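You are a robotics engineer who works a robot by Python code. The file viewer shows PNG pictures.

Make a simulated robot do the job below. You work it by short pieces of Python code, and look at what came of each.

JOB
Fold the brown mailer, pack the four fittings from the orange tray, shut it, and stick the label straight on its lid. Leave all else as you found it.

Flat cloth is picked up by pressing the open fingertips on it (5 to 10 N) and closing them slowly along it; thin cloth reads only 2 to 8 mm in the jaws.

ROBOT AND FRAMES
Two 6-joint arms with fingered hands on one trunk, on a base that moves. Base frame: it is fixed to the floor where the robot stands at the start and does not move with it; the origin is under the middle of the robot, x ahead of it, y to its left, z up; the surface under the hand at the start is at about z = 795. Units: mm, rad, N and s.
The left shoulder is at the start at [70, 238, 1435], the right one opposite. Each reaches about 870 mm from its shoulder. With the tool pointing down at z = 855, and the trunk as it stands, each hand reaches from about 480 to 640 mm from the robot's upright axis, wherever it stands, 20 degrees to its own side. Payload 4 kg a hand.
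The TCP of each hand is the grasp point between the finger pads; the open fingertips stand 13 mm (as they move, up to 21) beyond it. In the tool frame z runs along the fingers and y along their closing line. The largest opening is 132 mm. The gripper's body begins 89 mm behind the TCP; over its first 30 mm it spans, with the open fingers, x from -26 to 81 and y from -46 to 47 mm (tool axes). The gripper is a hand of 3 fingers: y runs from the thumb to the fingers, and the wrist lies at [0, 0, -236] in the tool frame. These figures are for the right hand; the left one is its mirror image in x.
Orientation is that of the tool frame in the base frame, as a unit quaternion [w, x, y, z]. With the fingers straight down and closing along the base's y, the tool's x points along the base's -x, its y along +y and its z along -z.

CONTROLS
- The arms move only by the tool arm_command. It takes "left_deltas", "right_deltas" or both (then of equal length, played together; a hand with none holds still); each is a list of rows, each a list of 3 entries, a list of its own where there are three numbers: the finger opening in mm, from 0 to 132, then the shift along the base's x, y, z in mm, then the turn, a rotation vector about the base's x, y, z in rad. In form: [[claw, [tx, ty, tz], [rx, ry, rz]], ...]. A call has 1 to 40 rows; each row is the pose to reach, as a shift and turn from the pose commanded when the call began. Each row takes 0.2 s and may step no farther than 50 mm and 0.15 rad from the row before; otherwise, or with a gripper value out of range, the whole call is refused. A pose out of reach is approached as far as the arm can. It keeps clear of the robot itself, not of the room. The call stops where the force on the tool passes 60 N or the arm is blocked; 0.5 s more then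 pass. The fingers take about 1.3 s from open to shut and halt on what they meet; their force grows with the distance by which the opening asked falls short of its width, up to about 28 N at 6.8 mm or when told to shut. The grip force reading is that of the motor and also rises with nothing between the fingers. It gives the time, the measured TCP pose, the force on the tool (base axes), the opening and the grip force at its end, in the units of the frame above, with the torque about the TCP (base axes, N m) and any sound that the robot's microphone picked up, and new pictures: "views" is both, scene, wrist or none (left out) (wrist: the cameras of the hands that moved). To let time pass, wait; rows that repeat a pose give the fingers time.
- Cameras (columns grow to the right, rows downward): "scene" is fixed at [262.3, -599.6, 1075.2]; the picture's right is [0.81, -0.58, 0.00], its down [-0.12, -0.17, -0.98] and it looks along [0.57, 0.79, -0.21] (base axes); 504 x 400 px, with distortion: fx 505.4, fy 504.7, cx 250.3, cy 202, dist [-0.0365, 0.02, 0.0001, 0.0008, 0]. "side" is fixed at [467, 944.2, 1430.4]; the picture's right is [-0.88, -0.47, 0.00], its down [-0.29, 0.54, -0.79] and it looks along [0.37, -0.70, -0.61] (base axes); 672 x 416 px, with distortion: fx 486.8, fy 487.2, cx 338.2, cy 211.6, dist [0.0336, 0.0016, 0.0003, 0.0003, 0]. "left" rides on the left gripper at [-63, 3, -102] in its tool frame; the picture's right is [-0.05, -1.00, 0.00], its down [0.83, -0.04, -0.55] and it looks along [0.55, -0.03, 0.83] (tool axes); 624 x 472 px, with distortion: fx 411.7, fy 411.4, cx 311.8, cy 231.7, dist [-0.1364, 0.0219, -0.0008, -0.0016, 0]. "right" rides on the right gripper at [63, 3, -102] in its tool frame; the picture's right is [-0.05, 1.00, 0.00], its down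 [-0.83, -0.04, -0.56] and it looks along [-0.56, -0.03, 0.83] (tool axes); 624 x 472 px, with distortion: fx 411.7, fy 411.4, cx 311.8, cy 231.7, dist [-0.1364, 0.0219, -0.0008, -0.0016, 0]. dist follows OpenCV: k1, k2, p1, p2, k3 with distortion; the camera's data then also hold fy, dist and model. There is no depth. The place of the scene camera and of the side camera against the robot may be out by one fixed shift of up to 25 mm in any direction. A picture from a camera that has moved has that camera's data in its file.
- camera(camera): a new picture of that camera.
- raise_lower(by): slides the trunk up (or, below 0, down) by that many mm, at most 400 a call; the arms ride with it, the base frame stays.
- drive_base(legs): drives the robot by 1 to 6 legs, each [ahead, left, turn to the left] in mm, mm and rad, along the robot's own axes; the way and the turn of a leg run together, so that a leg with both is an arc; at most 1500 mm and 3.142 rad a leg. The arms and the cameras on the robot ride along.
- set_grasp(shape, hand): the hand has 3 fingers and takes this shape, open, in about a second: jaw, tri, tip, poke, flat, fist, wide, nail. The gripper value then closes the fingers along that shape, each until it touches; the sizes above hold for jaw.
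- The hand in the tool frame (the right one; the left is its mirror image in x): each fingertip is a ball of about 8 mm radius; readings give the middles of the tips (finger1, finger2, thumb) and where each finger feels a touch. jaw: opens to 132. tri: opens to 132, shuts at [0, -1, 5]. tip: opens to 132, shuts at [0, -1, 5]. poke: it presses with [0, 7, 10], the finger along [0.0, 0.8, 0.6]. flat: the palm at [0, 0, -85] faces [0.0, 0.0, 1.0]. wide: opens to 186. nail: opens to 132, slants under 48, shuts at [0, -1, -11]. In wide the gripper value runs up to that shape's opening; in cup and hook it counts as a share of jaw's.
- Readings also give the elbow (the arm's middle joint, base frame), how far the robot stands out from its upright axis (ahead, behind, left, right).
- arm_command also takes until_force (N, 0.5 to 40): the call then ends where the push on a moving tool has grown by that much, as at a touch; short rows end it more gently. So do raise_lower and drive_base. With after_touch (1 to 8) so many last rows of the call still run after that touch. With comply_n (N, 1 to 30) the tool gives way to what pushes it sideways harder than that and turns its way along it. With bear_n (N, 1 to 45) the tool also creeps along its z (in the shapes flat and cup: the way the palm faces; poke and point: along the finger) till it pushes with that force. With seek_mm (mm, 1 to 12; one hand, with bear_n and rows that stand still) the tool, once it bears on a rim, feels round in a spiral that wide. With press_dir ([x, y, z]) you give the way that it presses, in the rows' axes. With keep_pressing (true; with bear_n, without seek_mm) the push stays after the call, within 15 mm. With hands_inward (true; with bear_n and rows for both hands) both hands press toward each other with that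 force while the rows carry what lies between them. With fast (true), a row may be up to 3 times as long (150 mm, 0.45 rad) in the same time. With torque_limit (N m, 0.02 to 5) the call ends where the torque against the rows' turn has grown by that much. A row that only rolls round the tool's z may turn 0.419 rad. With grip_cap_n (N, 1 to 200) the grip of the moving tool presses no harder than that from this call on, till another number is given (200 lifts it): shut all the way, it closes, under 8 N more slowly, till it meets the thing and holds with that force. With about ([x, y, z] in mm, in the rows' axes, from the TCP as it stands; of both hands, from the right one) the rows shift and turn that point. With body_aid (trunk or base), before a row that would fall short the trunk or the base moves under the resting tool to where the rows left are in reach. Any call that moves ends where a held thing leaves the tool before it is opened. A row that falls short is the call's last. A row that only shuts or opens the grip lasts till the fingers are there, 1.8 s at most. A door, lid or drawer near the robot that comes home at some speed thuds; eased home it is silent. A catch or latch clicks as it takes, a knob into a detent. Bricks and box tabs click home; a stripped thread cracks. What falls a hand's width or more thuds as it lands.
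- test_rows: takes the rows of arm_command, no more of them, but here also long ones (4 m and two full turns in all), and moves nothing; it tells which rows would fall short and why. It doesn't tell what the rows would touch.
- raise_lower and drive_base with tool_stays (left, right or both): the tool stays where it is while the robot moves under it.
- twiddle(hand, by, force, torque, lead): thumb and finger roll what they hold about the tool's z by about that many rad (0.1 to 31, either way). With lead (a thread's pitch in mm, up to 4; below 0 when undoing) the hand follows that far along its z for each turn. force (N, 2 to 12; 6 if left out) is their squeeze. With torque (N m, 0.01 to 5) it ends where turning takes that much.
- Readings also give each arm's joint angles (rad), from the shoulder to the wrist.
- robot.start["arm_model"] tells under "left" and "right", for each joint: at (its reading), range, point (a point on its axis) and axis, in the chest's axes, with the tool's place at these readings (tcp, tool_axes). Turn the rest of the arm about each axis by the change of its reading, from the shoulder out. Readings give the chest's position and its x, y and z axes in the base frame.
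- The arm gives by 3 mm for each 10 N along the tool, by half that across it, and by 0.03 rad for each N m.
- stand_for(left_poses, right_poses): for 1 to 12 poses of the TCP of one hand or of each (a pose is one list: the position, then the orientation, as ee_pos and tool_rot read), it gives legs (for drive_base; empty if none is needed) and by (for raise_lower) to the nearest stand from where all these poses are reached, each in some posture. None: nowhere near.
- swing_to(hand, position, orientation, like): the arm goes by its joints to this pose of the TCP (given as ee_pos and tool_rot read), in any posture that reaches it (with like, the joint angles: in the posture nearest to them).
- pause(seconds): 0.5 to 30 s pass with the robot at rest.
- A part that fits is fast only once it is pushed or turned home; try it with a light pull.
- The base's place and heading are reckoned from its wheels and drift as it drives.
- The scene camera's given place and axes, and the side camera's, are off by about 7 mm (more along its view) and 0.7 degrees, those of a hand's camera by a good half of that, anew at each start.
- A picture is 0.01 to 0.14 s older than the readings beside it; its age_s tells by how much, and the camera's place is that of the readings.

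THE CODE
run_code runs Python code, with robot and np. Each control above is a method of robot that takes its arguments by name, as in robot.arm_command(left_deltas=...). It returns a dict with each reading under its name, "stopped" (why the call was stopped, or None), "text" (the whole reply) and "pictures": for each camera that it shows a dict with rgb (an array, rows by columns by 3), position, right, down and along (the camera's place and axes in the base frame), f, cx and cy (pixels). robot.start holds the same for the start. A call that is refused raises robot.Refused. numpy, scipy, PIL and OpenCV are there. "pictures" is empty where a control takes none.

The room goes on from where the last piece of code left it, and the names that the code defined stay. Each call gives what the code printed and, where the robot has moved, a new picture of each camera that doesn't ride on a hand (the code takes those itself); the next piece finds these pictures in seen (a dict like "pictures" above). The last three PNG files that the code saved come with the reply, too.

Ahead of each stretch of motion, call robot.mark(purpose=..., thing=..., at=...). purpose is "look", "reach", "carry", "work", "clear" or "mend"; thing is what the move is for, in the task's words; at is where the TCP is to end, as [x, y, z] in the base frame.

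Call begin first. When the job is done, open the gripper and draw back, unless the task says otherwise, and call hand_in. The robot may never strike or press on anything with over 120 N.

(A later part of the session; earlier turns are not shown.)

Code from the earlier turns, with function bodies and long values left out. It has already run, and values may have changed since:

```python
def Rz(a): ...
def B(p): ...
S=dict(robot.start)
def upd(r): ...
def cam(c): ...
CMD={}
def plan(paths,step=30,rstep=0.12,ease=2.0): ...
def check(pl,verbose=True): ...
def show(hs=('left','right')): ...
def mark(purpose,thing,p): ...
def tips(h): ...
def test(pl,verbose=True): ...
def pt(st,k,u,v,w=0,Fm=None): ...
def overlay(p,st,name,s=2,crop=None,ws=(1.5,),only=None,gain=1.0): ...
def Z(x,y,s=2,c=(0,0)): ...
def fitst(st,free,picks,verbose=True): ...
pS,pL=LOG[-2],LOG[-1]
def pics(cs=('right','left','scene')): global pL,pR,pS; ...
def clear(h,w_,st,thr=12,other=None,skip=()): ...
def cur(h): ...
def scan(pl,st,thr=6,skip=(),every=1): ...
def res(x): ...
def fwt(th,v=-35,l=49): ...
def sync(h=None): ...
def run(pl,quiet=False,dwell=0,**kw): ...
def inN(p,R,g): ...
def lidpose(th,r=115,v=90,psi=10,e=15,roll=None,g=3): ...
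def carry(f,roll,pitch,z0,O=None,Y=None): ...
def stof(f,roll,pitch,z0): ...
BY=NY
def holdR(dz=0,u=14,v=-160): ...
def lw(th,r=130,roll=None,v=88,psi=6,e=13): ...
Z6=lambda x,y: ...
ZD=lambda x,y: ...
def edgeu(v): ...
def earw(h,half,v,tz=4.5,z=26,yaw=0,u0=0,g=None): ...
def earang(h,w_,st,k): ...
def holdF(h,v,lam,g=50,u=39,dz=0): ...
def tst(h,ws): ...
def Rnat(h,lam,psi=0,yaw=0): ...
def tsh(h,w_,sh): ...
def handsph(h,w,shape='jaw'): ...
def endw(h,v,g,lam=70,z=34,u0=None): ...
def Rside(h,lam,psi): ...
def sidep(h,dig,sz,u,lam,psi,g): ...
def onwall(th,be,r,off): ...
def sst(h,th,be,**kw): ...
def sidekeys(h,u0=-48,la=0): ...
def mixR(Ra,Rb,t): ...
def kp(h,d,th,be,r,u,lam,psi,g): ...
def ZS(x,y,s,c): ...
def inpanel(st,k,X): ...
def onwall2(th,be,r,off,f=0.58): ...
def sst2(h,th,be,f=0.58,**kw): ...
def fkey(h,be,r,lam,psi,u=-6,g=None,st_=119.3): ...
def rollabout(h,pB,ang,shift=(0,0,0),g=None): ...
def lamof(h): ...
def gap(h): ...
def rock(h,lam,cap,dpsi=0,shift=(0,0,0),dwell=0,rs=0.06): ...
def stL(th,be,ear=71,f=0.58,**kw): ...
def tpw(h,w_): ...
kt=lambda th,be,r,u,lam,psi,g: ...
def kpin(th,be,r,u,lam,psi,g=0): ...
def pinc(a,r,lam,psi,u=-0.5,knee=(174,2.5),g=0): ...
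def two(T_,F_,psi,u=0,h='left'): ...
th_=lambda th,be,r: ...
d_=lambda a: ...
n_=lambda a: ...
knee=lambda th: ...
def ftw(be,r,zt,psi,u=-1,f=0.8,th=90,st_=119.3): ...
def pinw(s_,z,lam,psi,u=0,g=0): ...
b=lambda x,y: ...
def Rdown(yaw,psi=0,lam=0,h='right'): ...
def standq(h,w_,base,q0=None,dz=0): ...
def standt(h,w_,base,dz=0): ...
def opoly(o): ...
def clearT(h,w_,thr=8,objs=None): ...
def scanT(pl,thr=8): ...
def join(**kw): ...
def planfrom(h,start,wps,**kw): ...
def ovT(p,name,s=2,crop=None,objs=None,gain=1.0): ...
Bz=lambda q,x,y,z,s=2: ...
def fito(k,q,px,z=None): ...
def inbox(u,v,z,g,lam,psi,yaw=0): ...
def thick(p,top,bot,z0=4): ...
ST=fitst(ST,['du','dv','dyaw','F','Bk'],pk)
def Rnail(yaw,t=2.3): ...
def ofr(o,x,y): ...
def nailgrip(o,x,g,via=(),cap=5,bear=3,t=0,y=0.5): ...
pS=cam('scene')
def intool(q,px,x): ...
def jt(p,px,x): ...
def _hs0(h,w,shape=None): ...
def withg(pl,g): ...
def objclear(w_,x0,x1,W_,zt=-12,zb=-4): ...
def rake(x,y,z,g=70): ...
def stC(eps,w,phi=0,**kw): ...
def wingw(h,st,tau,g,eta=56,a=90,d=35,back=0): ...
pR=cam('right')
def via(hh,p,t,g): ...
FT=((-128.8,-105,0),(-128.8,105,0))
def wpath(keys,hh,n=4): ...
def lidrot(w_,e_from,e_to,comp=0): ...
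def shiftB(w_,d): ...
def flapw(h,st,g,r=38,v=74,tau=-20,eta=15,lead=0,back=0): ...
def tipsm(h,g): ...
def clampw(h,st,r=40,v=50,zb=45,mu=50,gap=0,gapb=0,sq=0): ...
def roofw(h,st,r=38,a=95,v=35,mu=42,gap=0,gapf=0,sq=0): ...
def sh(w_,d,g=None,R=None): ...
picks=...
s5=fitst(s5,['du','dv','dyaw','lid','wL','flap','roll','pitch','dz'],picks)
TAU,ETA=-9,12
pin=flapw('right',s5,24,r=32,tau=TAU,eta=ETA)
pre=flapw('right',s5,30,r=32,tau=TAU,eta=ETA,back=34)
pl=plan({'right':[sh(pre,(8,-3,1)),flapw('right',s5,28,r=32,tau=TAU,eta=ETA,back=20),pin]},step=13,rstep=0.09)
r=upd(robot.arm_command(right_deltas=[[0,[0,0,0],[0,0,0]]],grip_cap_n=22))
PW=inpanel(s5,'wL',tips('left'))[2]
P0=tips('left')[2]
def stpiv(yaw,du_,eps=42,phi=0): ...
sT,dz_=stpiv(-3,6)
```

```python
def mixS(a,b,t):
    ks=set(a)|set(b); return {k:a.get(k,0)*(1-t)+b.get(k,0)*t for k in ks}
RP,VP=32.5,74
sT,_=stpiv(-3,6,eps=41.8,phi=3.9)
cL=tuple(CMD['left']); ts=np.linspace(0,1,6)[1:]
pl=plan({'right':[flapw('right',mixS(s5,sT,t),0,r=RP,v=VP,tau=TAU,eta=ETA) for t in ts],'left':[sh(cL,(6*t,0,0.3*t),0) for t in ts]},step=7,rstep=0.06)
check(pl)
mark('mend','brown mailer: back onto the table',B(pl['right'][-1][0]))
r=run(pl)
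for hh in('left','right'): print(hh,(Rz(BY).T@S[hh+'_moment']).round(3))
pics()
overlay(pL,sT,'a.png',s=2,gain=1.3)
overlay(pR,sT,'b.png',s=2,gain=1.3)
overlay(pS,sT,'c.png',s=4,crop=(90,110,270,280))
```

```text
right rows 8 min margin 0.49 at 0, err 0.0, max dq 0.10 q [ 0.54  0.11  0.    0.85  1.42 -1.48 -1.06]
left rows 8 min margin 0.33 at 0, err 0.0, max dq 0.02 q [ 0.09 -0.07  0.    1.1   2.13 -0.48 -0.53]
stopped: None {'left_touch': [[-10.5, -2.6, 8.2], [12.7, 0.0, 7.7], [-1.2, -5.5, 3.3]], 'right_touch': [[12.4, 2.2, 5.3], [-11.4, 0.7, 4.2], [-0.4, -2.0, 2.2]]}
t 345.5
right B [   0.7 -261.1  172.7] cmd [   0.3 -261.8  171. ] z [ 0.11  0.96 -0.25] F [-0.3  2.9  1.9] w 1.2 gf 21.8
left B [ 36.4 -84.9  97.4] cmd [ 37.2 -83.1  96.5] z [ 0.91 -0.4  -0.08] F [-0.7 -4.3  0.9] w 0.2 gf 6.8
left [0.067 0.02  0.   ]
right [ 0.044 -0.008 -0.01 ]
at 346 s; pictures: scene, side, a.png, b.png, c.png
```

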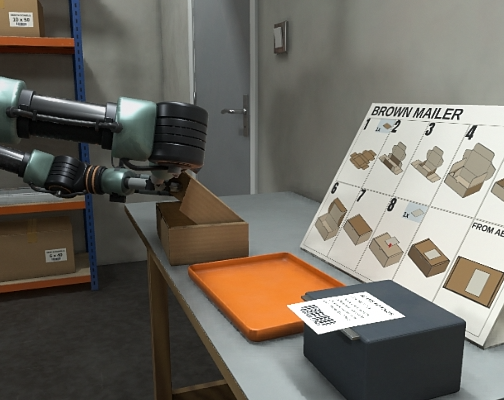

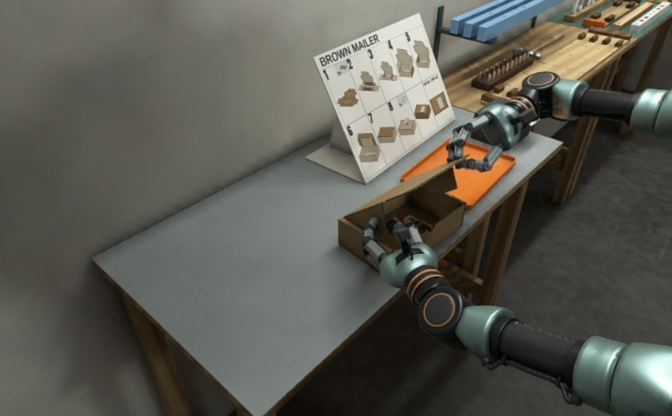

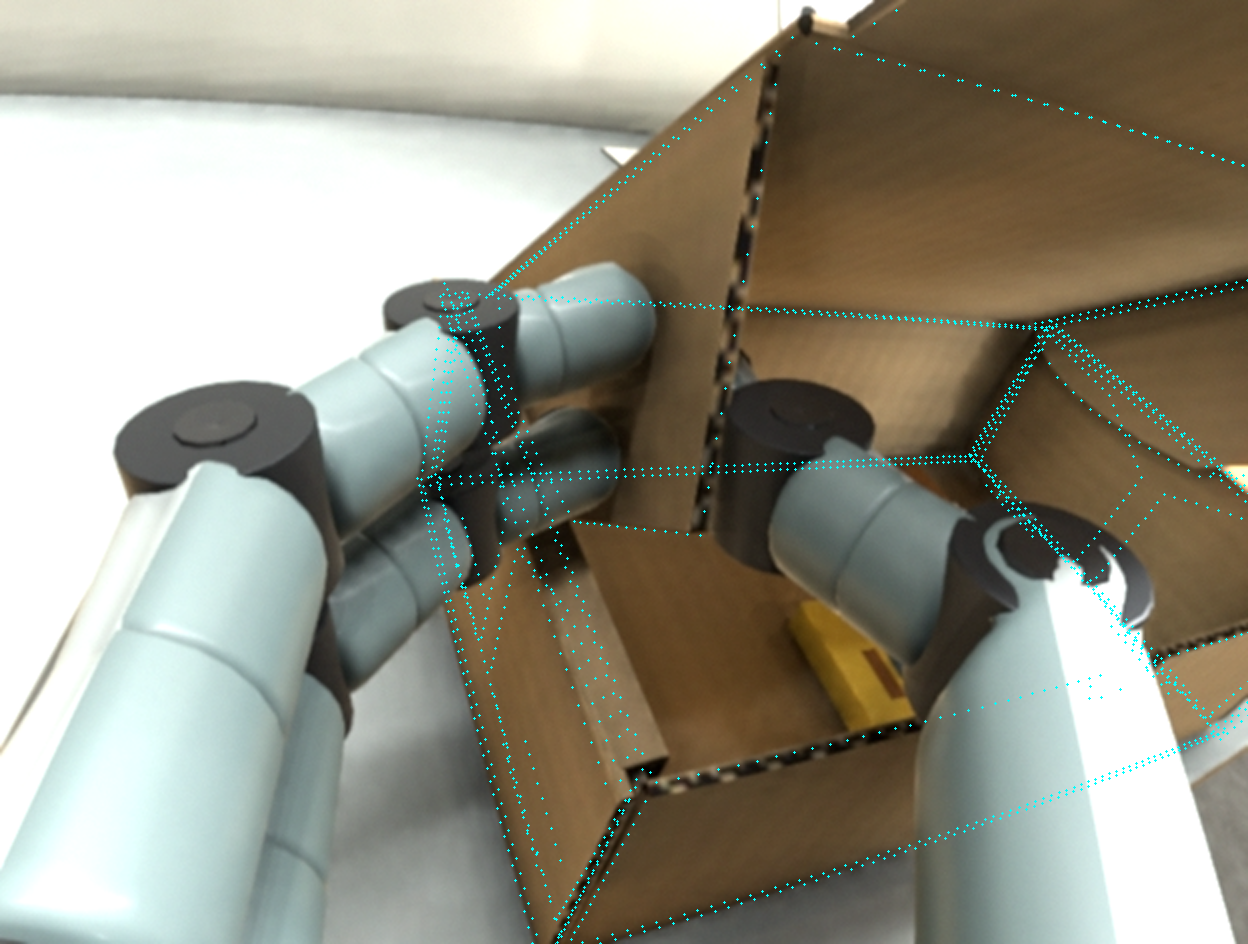

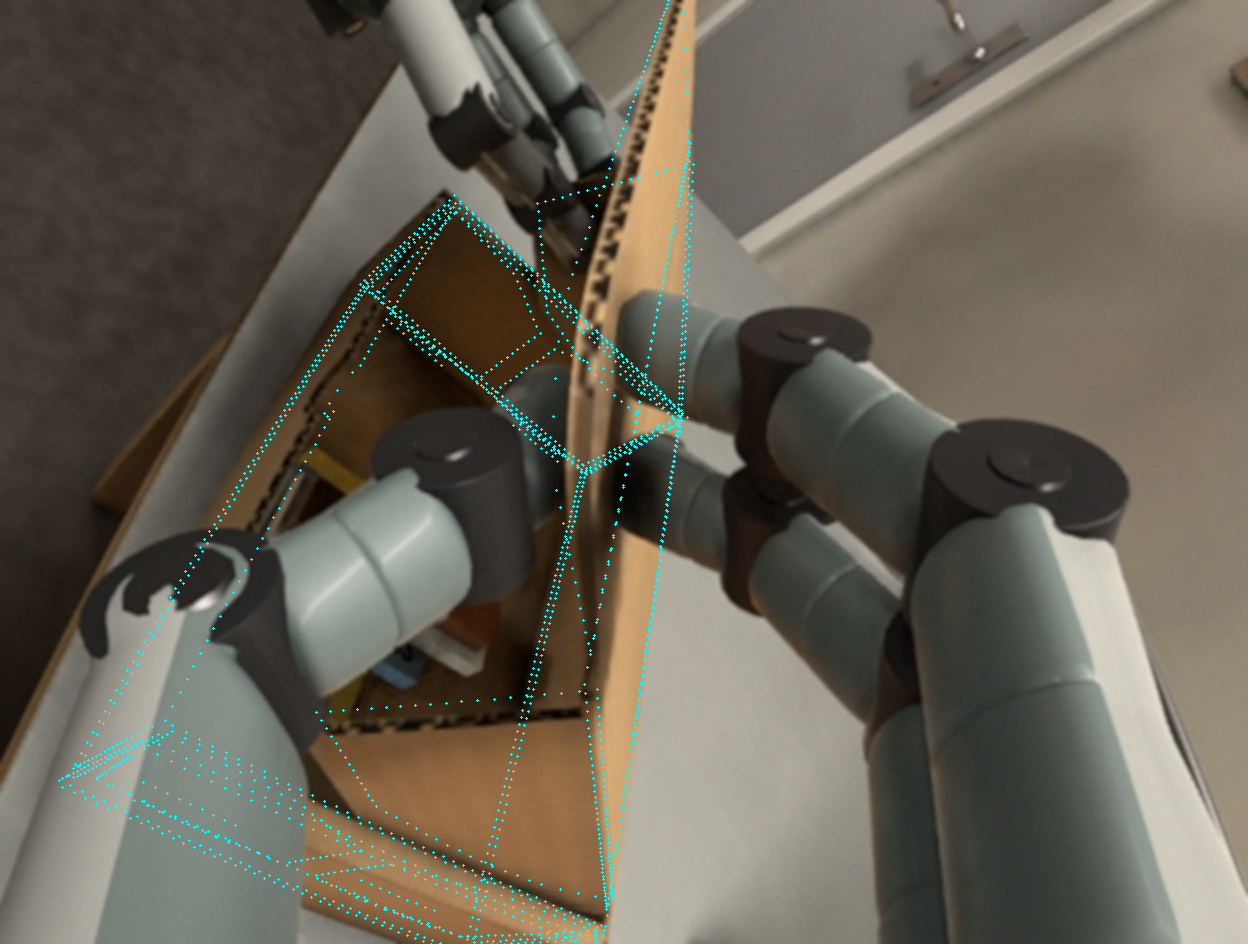

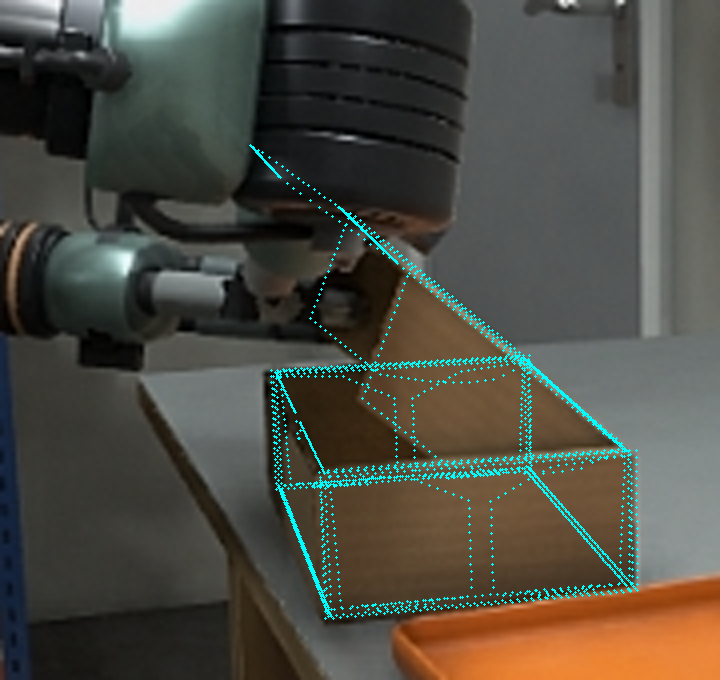

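```python
ST.update(du=sT['du'],dv=sT['dv'],dyaw=sT['dyaw']); E1=41.8
def fw(phi,lead,eps=None,dv=1.5): return sh(flapw('right',stC(E1 if eps is None else eps,87.2,phi),0,r=RP,v=VP,tau=TAU,eta=ETA,lead=lead),(0,dv,0))
cL=tuple(CMD['left'])
pl=plan({'right':[fw(5,6),fw(9,12),fw(16,16),fw(27,17)]},step=5,rstep=0.09)
check(pl)
mark('work','brown mailer: fold the tuck flap',B(pl['right'][-1][0]))
r=run(pl); show(['left'])
for hh in('left','right'): print(hh,(Rz(BY).T@S[hh+'_moment']).round(3))
pics()
s6=stC(E1,87.2,27)
overlay(pL,s6,'a.png',s=2,gain=1.3)
overlay(pR,s6,'b.png',s=2,gain=1.3)
overlay(pS,s6,'c.png',s=4,crop=(90,110,270,280))
print(inpanel(s6,'flap',tips('right')))
```

```text
right rows 10 min margin 0.51 at 9, err 0.0, max dq 0.10 q [ 0.39  0.1   0.    0.97  1.56 -1.34 -1.79]
stopped: None {'left_touch': [[-10.7, -3.3, 6.5], [13.1, 1.0, 7.2], [-0.9, -6.1, 3.0]], 'right_touch': [[12.7, 5.6, 5.1], [-10.0, -0.7, 3.7], [-2.4, -2.3, 3.6]]}
t 347.8
right B [  -8.3 -260.   157.5] cmd [  -8.8 -259.8  159.1] z [ 0.26  0.96 -0.14] F [-0.4  2.1  2.3] w 1.5 gf 22.9
left B [ 37.1 -84.3  95.4] cmd [ 37.2 -83.9  95.5] z [ 0.91 -0.4  -0.08] F [-0.6 -2.4 -0.7] w 0.2 gf 6.8
left [ 0.077 -0.05   0.06 ]
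right [0.171 0.197 0.   ]
[[306.4 -67.5  -4.4]
 [282.1 -74.2  -5.4]
 [290.1 -74.8   9.4]]
at 348 s; pictures: scene, side, a.png, b.png, c.png
```

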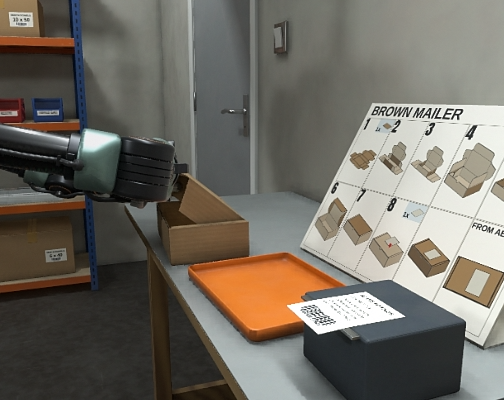

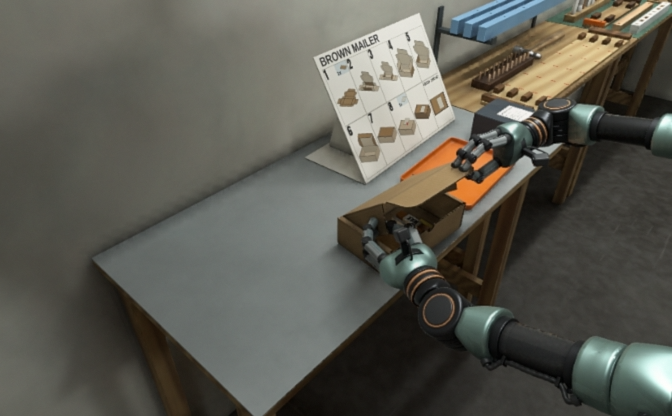

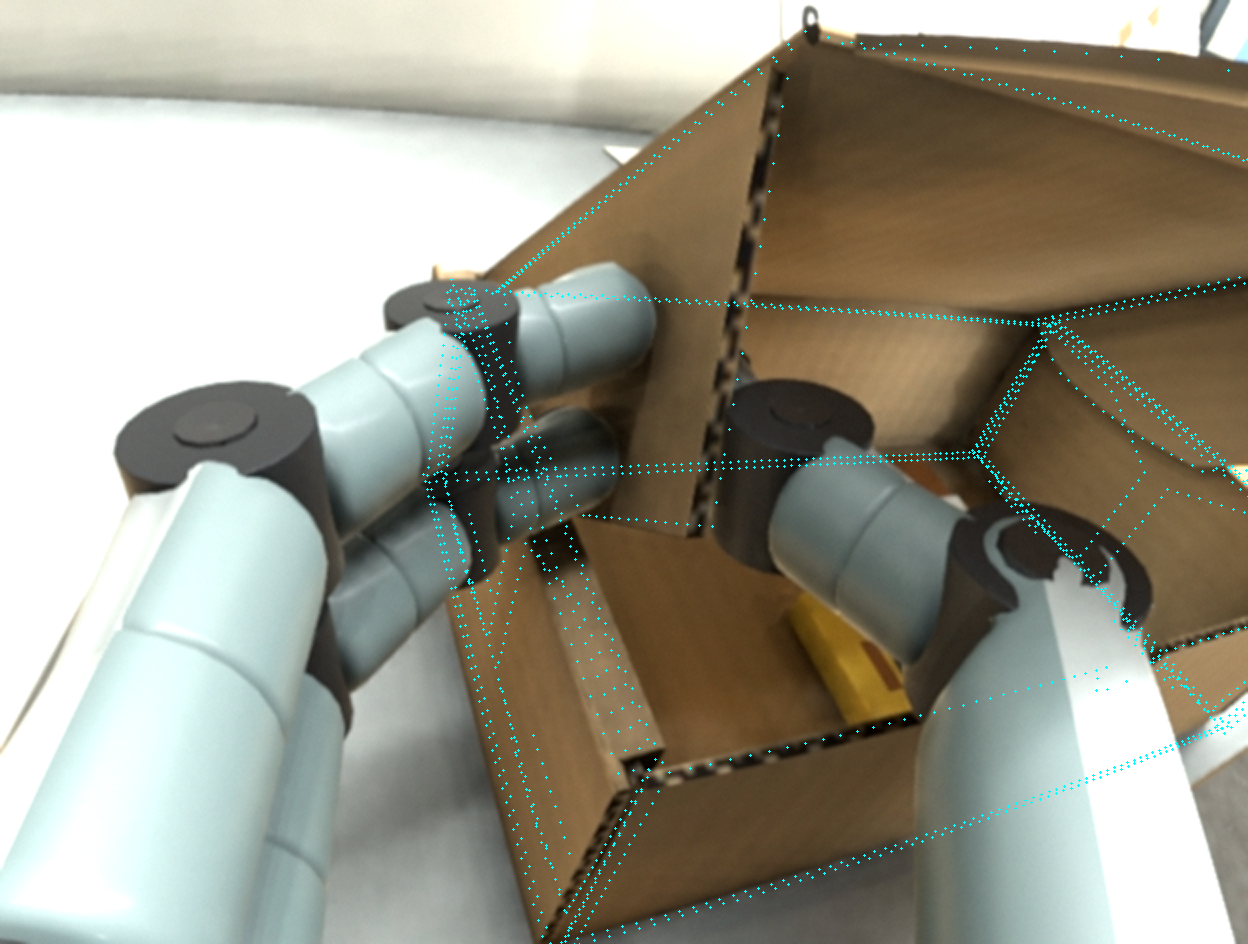

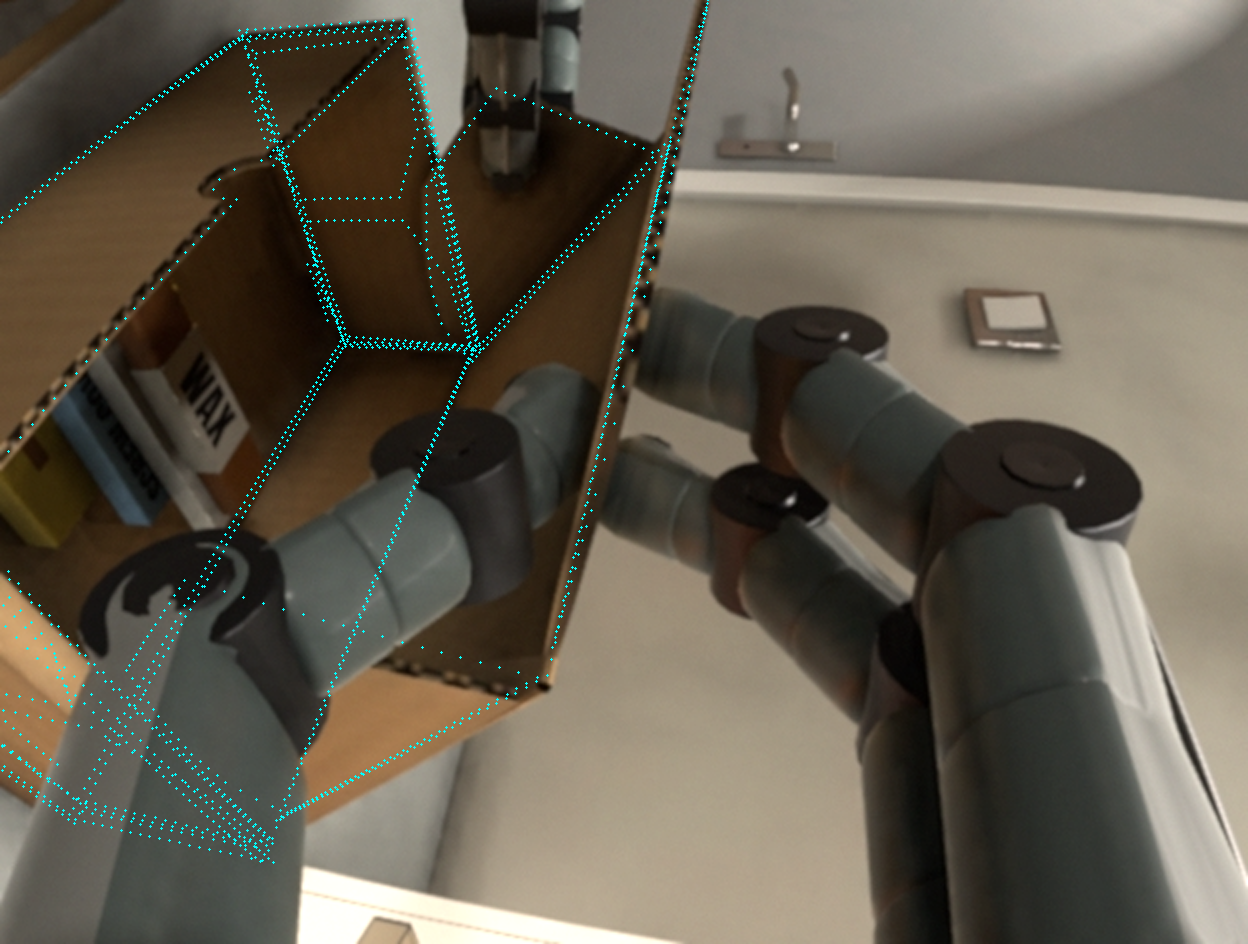

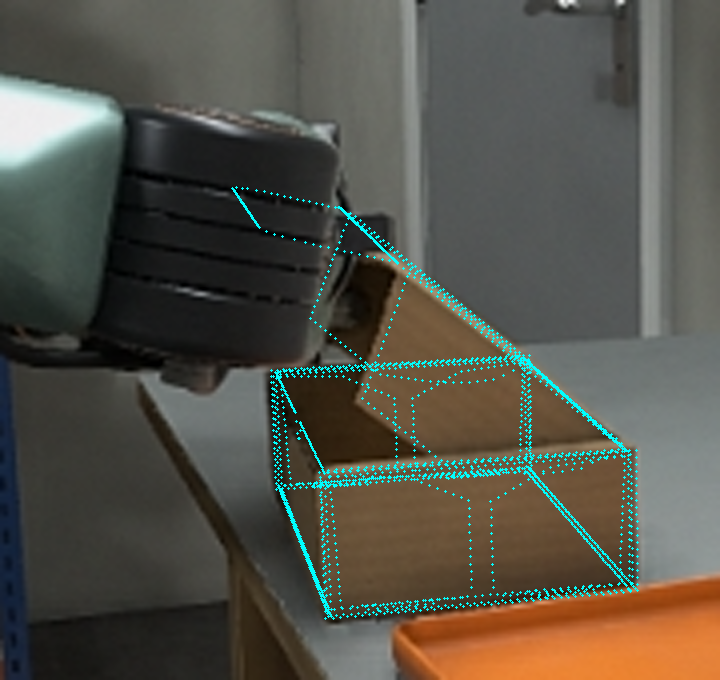

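```python
for phi in (55,60,65,70): print(phi,clear('left',cur('left'),stC(E1,87.2,phi),14))
pl=plan({'right':[fw(p,17.5,dv=2) for p in (35,43,52,60)]},step=5,rstep=0.09)
check(pl)
mark('work','brown mailer: fold the tuck flap',B(pl['right'][-1][0]))
r=run(pl); show(['left'])
for hh in('left','right'): print(hh,(Rz(BY).T@S[hh+'_moment']).round(3))
pics()
s6=stC(E1,87.2,60)
overlay(pL,s6,'a.png',s=2,gain=1.3)
overlay(pR,s6,'b.png',s=2,gain=1.3)
overlay(pS,s6,'c.png',s=4,crop=(90,110,270,280))
print(inpanel(s6,'flap',tips('right')))
```

```text
55 {'wL': (-4, 'th_0tip'), 'oL': (9, 'f2_0'), 'tL': (8, 'f2_0tip'), 'iL': (9, 'f2_0tip')}
60 {'flap': (13, 'th_2'), 'wL': (-4, 'th_0tip'), 'oL': (9, 'f2_0'), 'tL': (8, 'f2_0tip'), 'iL': (9, 'f2_0tip')}
65 {'flap': (9, 'th_2'), 'wL': (-4, 'th_0tip'), 'oL': (9, 'f2_0'), 'tL': (8, 'f2_0tip'), 'iL': (9, 'f2_0tip')}
70 {'flap': (6, 'th_2'), 'wL': (-4, 'th_0tip'), 'oL': (9, 'f2_0'), 'tL': (8, 'f2_0tip'), 'iL': (9, 'f2_0tip')}
right rows 9 min margin 0.38 at 8, err 0.0, max dq 0.13 q [ 0.45  0.09  0.    0.68  1.75 -1.36 -2.62]
stopped: None {'left_touch': [[-10.5, -2.1, 6.7], [12.9, 1.7, 6.8], [-1.2, -6.1, 1.8]], 'right_touch': [[13.3, 4.8, 4.8], [-11.1, -1.0, 4.0], [-1.3, -2.0, 3.8]]}
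t 350.1
right B [  -8.4 -258.4  138.9] cmd [  -8.2 -259.3  138.6] z [ 0.31  0.95 -0.01] F [-0.9  0.3  0.9] w 1.6 gf 21.9
left B [ 36.6 -83.8  96.7] cmd [ 36.6 -83.8  96.7] z [ 0.91 -0.4  -0.08] F [ 0.1 -0.2  0.5] w 0.2 gf 7.4
left [ 0.083 -0.069  0.08 ]
right [0.097 0.165 0.08 ]
[[307.3 -66.9  -4.5]
 [283.3 -72.6  -7.5]
 [291.3 -73.3   7.5]]
at 350 s; pictures: scene, side, a.png, b.png, c.png
```

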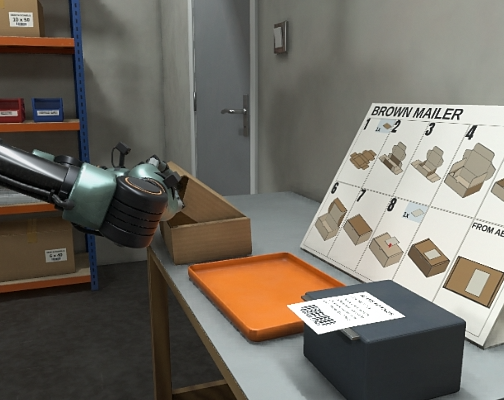

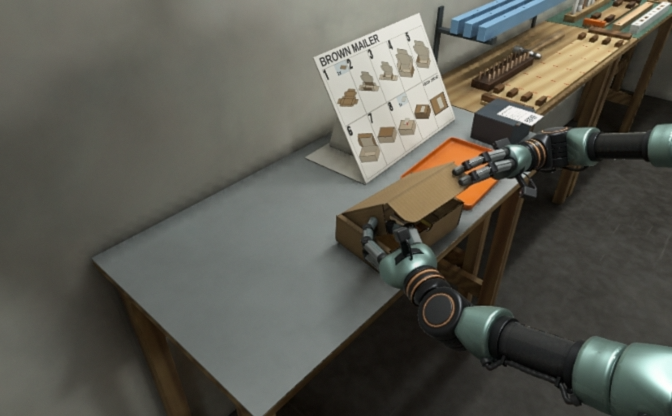

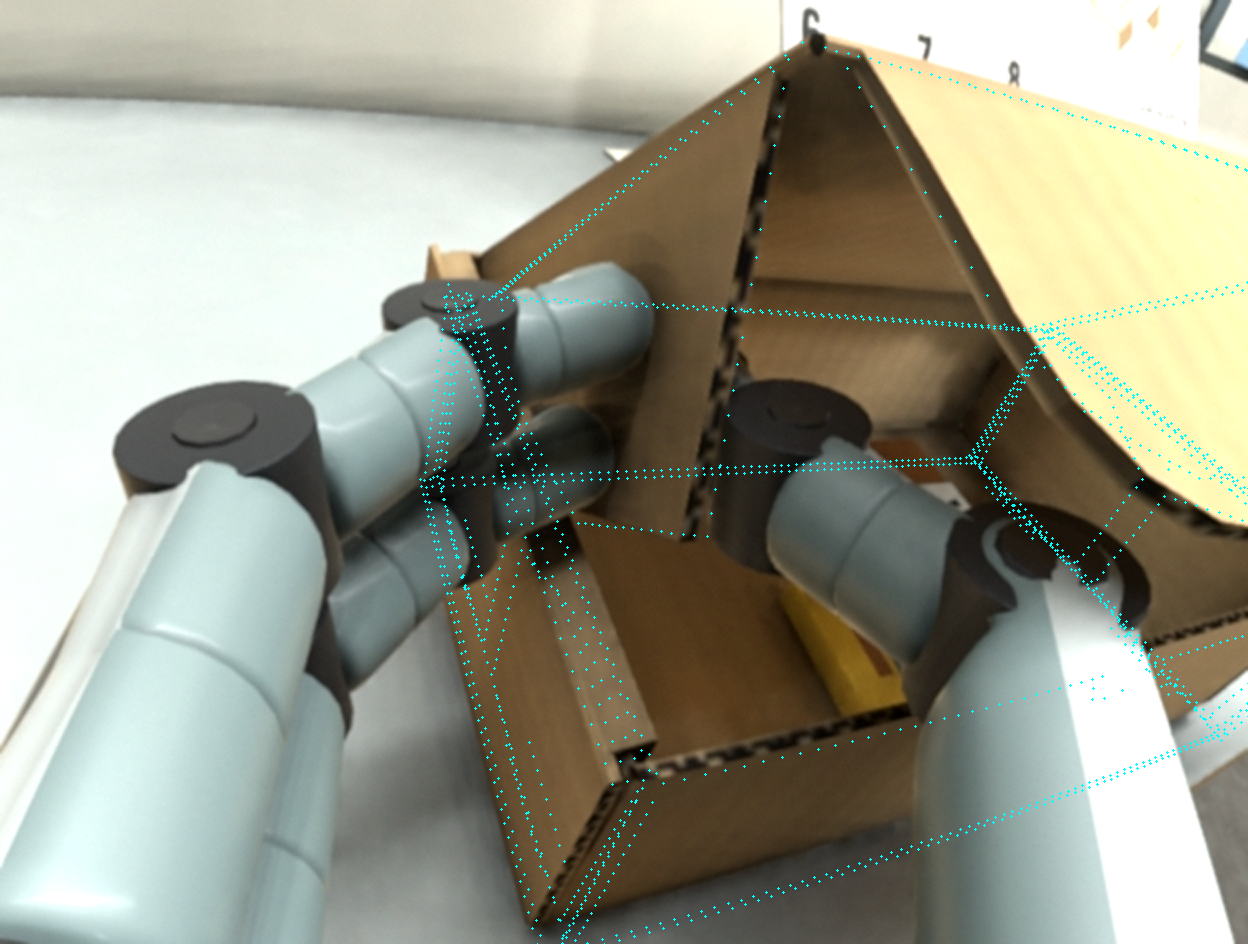

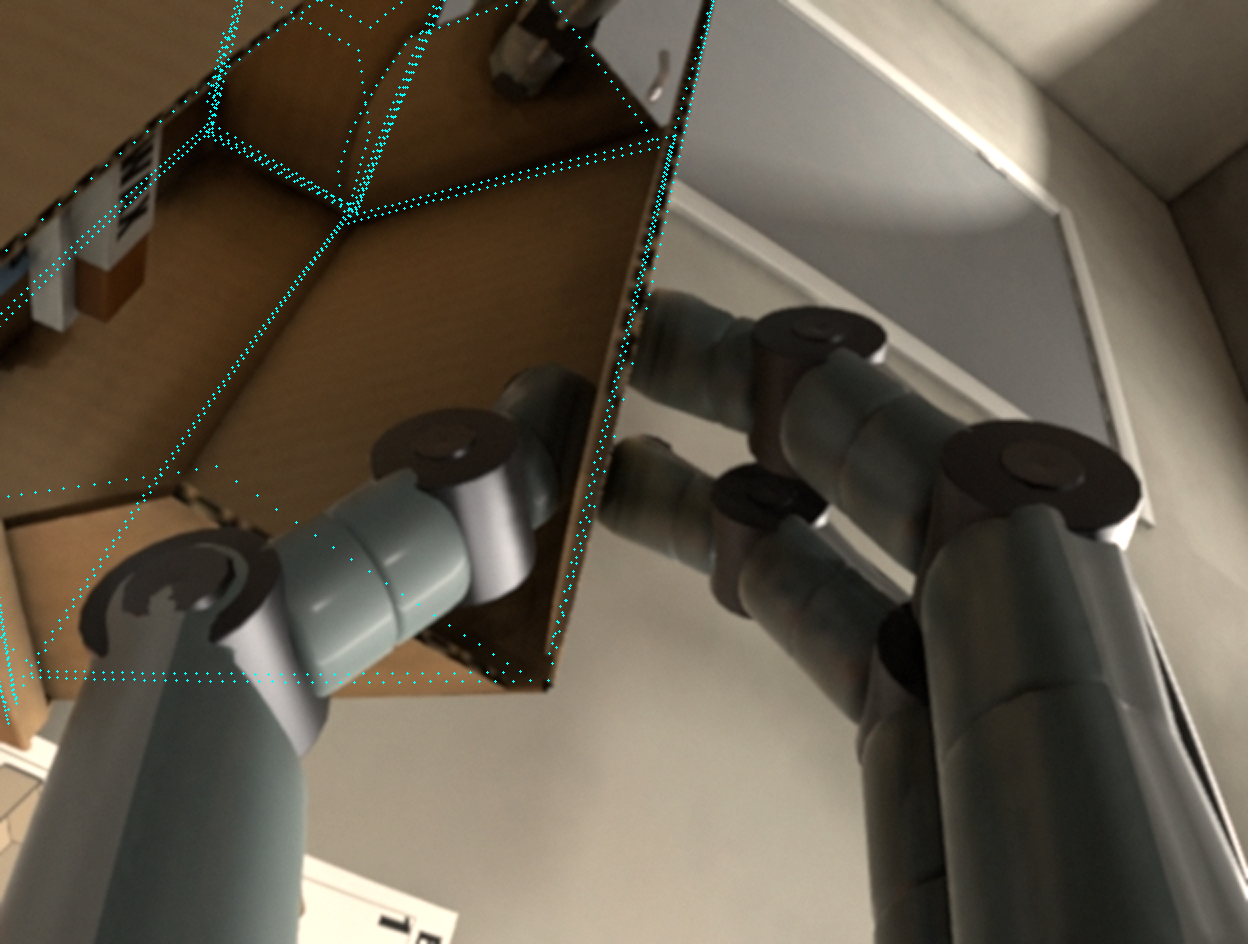

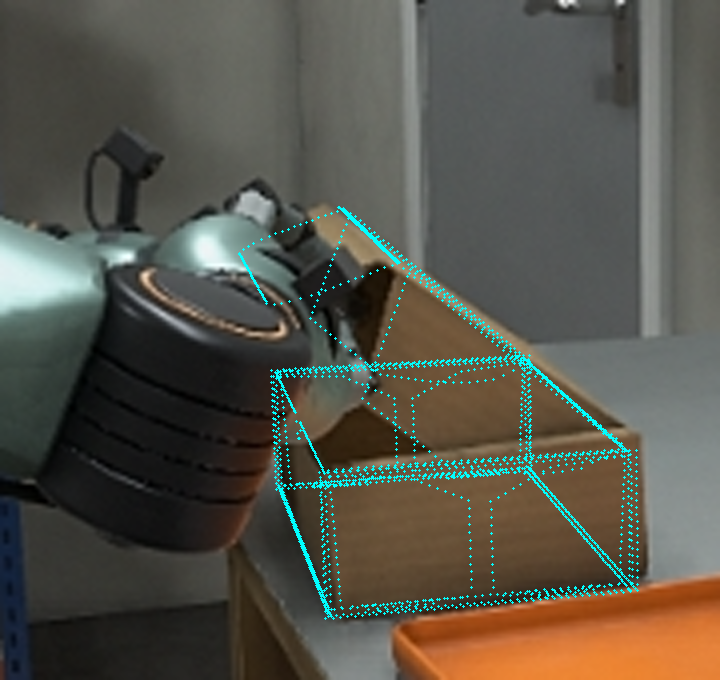

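```python
cS=(90,110)
picks=[(pL,'wL',(232.8,150.8,0),Z(687,538)),(pL,'F',FT,Z(640,770)),(pL,'F',FT,Z(900,712)),(pL,'F',FT,Z(1200,625)),
(pL,'tL',(-63.7,178.8,-1.5),Z(655,740)),(pL,'lid',(258,96.5,0),Z(817,42)),(pL,'oL',(-67.7,109,-1.5),Z(532,925)),(pL,'oL',(67.7,172.2,-1.5),Z(432,247)),
(pL,'flap',((258,92,0),(297,92,0)),Z(900,140)),(pL,'flap',((258,92,0),(297,92,0)),Z(1020,350)),
(pR,'flap',(258,-92,0),Z(547,686)),(pR,'wR',(232.8,-150.8,0),Z(180,490)),(pR,'F',FT,Z(20,240)),(pR,'F',FT,Z(180,103)),(pR,'flap',((314.5,-73,0),(314.5,73,0)),Z(665,180)),
(pR,'oR',(67.7,-172.2,-1.5),Z(22,745))]
s7=fitst(stC(38,87.2,56,pitch=-4,dz=4),['du','dv','dyaw','lid','wL','flap','roll','pitch','dz'],picks)
print([pt(s7,'floor',a,b).round() for a in(-68,68) for b in(-110,110)])
print(inpanel(s7,'flap',tips('right')))
cL=tuple(CMD['left']); Ry=Rz(np.radians(s7['dyaw']))
pre=roofw('left',s7,r=36,a=92,v=38,mu=40,gap=16,gapf=16)
wL_=[sh(cL,Ry@(-36,1,0),22),sh(cL,Ry@(-46,30,4),26,mixR(cL[1],pre[1],0.08)),sh(cL,Ry@(-42,48,38),40,mixR(cL[1],pre[1],0.35)),sh(pre,(-18,55,14),65,mixR(cL[1],pre[1],0.72)),pre]
a0=[sh(cL,(0,1,0),21)]
rest=planfrom('left',a0[-1],wL_,step=[14,20,25,28,25],rstep=0.125,ease=1.5)
pl={'left':a0+rest}
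check(pl); print(test(pl))
for i,w_ in enumerate(pl['left']): print(i,B(w_[0]).round(1),round(w_[2]),clear('left',w_,s7,10,cur('right')))
overlay(pS,s7,'c.png',s=4,crop=(90,110,270,280))
```

```text
{'du': 70.1, 'dv': -187.5, 'dyaw': -2.5, 'lid': 48.2, 'wL': 86.9, 'flap': 57.7, 'roll': 0.2, 'pitch': -3.4, 'dz': 1.5} res [ -0.   -3.3   0.5   0.3   3.1  -1.1  -1.   -0.3   1.9  -3.9   2.    1.5
   3.1   0.8   0.7  -0.9 -13.9   0.4   0.8   0.   -0.9   1.5   1.4   3.9]
[array([  -2., -294.,   -1.]), array([  7., -75.,  -1.]), array([ 133., -300.,    7.]), array([143., -81.,   7.])]
[[307.1 -65.4  -7.7]
 [283.1 -71.3 -10. ]
 [291.5 -72.    4.7]]
left rows 18 min margin 0.32 at 2, err 0.0, max dq 0.25 q [ 0.91 -0.07  0.    0.56  0.66 -1.57  0.02]
True
0 [ 36.6 -82.8  96.7] 21 {'flap': (8, 'th_2'), 'wL': (4, 'th_0tip'), 'oL': (9, 'f2_0tip'), 'tL': (9, 'f2_0tip')}
1 [ 30.  -84.5  96.7] 21 {'flap': (10, 'th_2'), 'wL': (6, 'th_0tip'), 'oL': (9, 'f2_0tip'), 'tL': (8, 'f2_0tip')}
2 [ 12.4 -86.4  96.7] 22 {'wL': (6, 'f2_0tip'), 'oL': (10, 'f2_0tip'), 'tL': (8, 'f2_0tip')}
3 [  1.8 -83.1  96.7] 22 {'tL': (10, 'f2_0tip')}
4 [ -3.1 -68.6  97.7] 24 {}
5 [ -8.3 -50.8 101.2] 27 {}
6 [ -8.3 -43.4 109.2] 31 {}
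7 [ -6.  -37.4 120.8] 35 {}
8 [ -3.6 -34.2 132.4] 39 {}
9 [ -1.6 -36.5 142.4] 44 {}
10 [  2.4 -46.5 153.6] 50 {}
11 [  7.6 -61.2 163.9] 55 {}
12 [ 13.1 -77.6 171.2] 60 {}
13 [ 18.2 -92.7 173.4] 65 {}
14 [  23.1 -107.4  172.2] 69 {}
15 [  28.3 -123.2  168.8] 72 {}
16 [  33.7 -139.8  162.3] 75 {}
17 [  35.5 -145.5  159.4] 76 {}
at 350 s; pictures: scene, side, c.png
```

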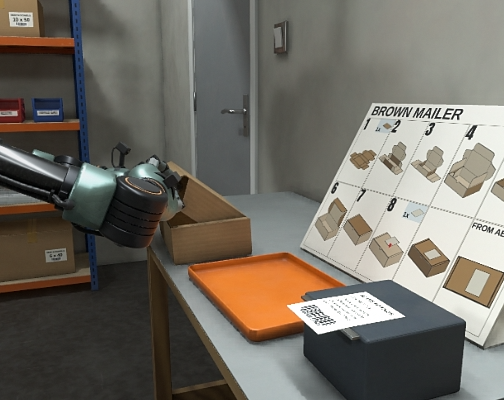

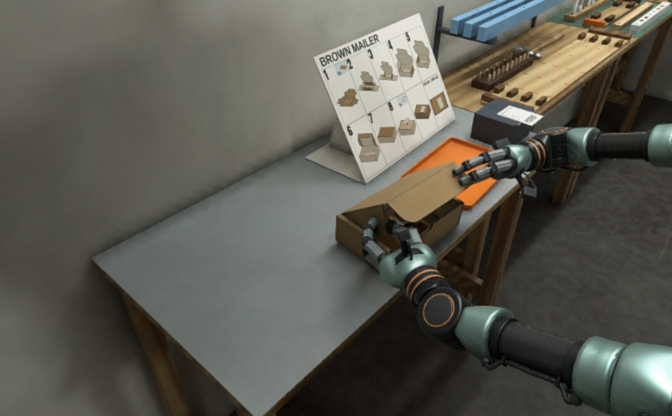

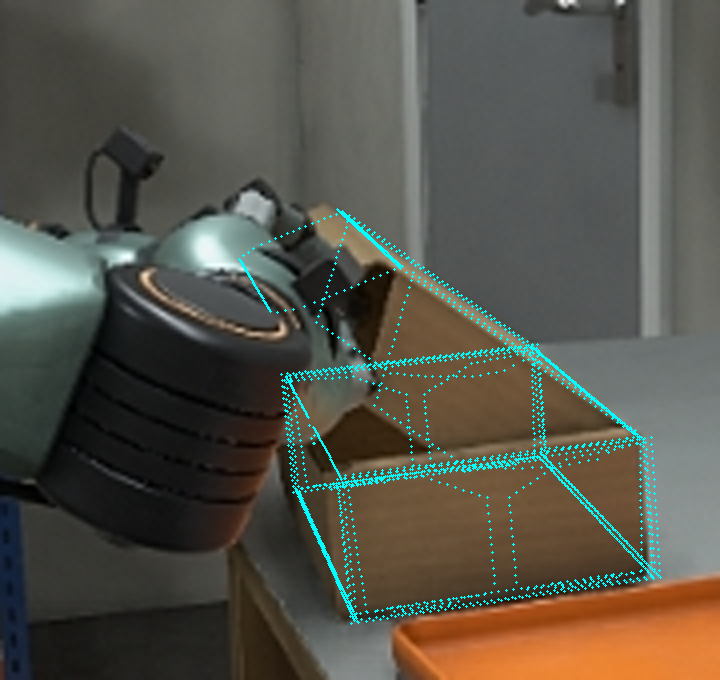

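```python
mark('clear','brown mailer: left wing',B(a0[0][0]))
r=run({'left':[sh(cL,(0,0,0),21)]},dwell=1); show(['right']); print((Rz(BY).T@S['right_moment']).round(3))
pics()
overlay(pL,s7,'a.png',s=2,gain=1.3)
overlay(pS,s7,'c.png',s=4,crop=(90,110,270,280))
```

```text
stopped: None {'left_mean force': [-0.39, 0.03, 0.09], 'right_mean force': [-0.74, 0.08, 0.74], 'right_touch': [[12.8, 4.0, 4.4], [-10.2, -1.2, 5.1], [-0.6, -1.6, 2.7]]}
t 351.4
left B [ 36.5 -83.6  96.5] cmd [ 36.6 -83.8  96.7] z [ 0.91 -0.4  -0.08] F [-0.4  0.2  0. ] w 20.4 gf 0.1
right B [  -8.4 -258.5  138.9] cmd [  -8.4 -258.5  138.9] z [ 0.32  0.95 -0.01] F [-0.6  0.3  0.9] w 1.6 gf 22.1
[0.102 0.114 0.04 ]
at 351 s; pictures: scene, side, a.png, c.png
```

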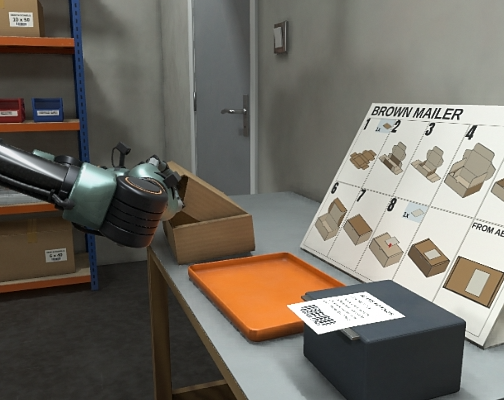

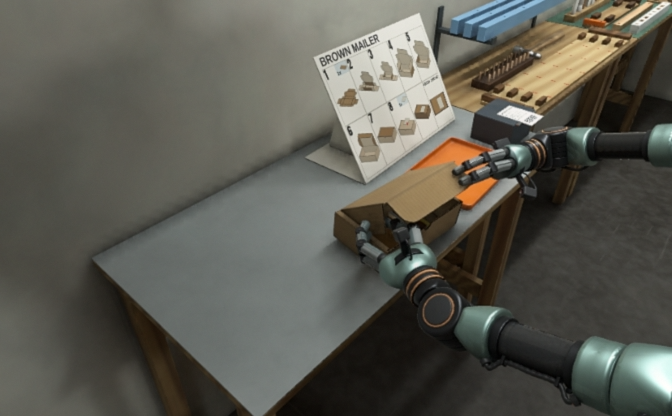

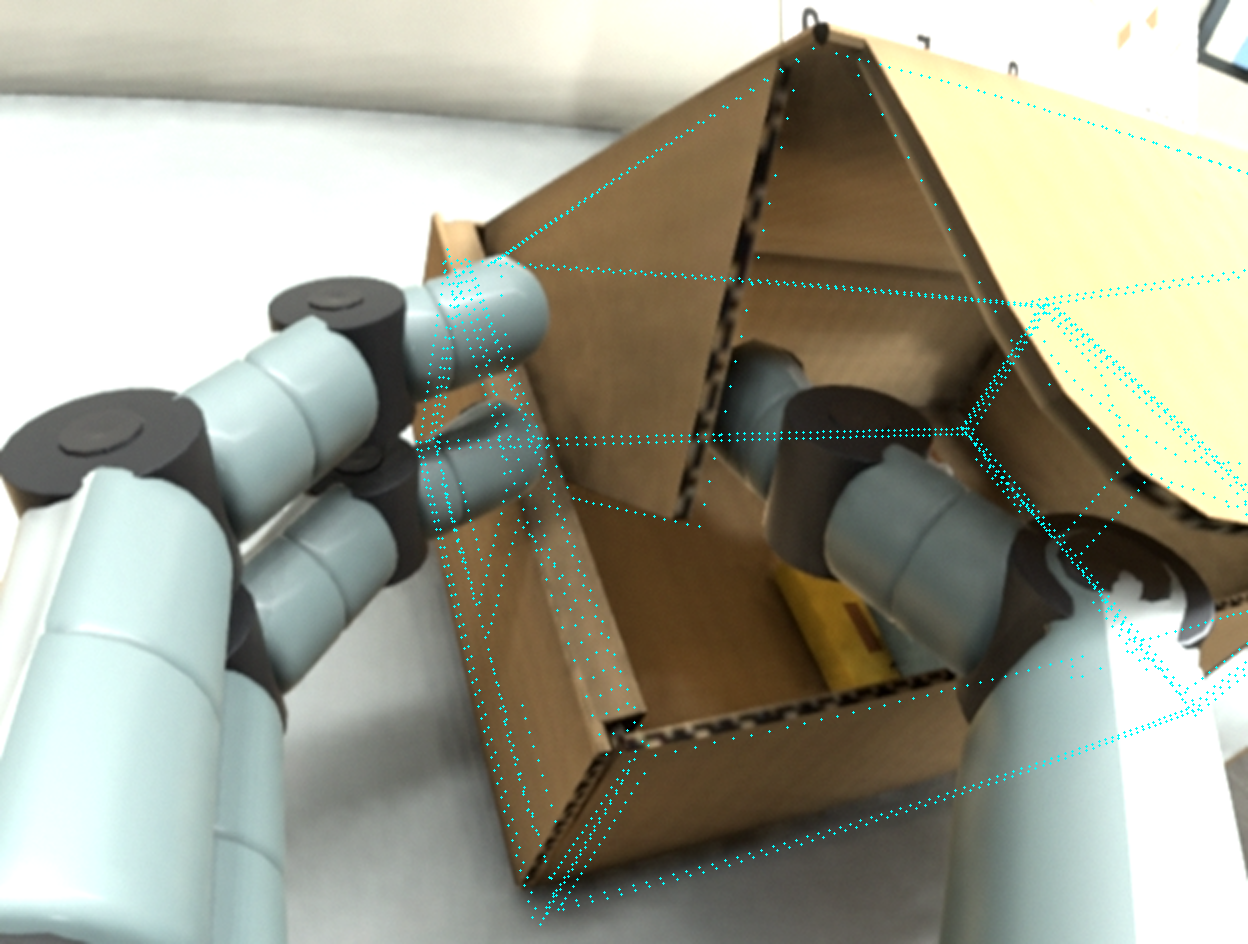

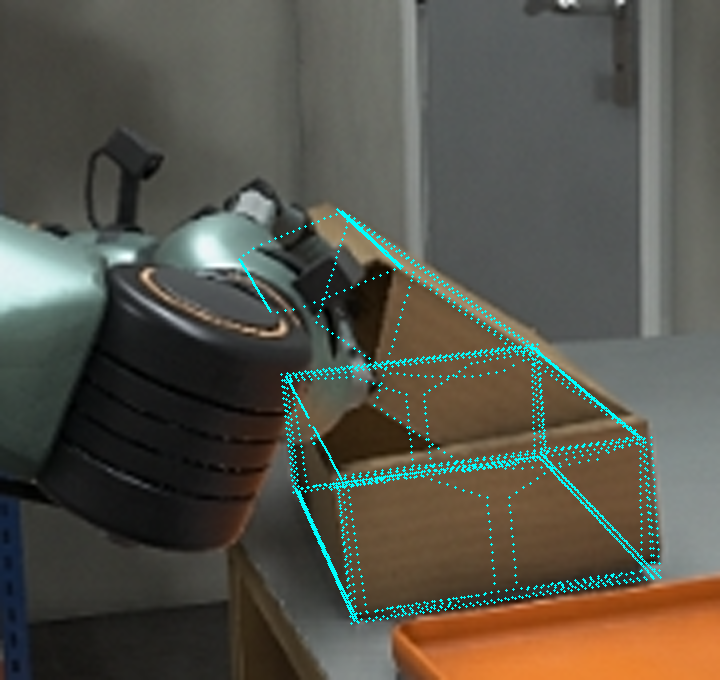

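```python
cL=tuple(CMD['left'])
pre=roofw('left',s7,r=36,a=90,v=38,mu=40,gap=15,gapf=17)
wL_=[sh(cL,Ry@(-34,1,0),22),sh(cL,Ry@(-46,30,4),26,mixR(cL[1],pre[1],0.08)),sh(cL,Ry@(-42,48,38),40,mixR(cL[1],pre[1],0.35)),sh(pre,(-18,55,14),65,mixR(cL[1],pre[1],0.72)),pre]
pl=plan({'left':wL_},step=[14,20,25,28,22],rstep=0.12,ease=1.5)
scan(pl,s7,thr=10)
mark('reach','brown mailer: lid and tuck flap',B(pre[0]))
r=run(pl); show(['right']); print((Rz(BY).T@S['right_moment']).round(3))
pics(); pD=cam('side')
s8=dict(s7); s8.update(pitch=-7,dz=8,du=77,flap=53,lid=47.5)
overlay(pL,s8,'a.png',s=2,gain=1.1)
overlay(pR,s8,'b.png',s=2,gain=1.3)
overlay(pS,s8,'c.png',s=4,crop=(90,110,270,280))
```

```text
left clear: {'flap': (10, 'th_2', 0), 'wL': (5, 'f2_0tip', 1), 'oL': (9, 'f2_0tip', 0), 'tL': (8, 'f2_0tip', 0)}
stopped: None {'right_touch': [[11.6, 3.3, 5.1], [-11.1, -1.2, 4.9], [-1.0, -1.9, 3.9]]}
t 355.9
left B [  37.7 -147.4  160.2] cmd [  36.7 -145.6  158.7] z [-0.1  -0.63 -0.77] F [ 0.1  0.6 -0.2] w 77.5 gf 0.1
right B [  -8.3 -258.5  138.4] cmd [  -8.3 -258.5  138.4] z [ 0.32  0.95 -0.01] F [-0.7 -0.1  0.6] w 2.0 gf 22.2
[0.079 0.086 0.04 ]
at 356 s; pictures: scene, side, a.png, b.png, c.png
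```

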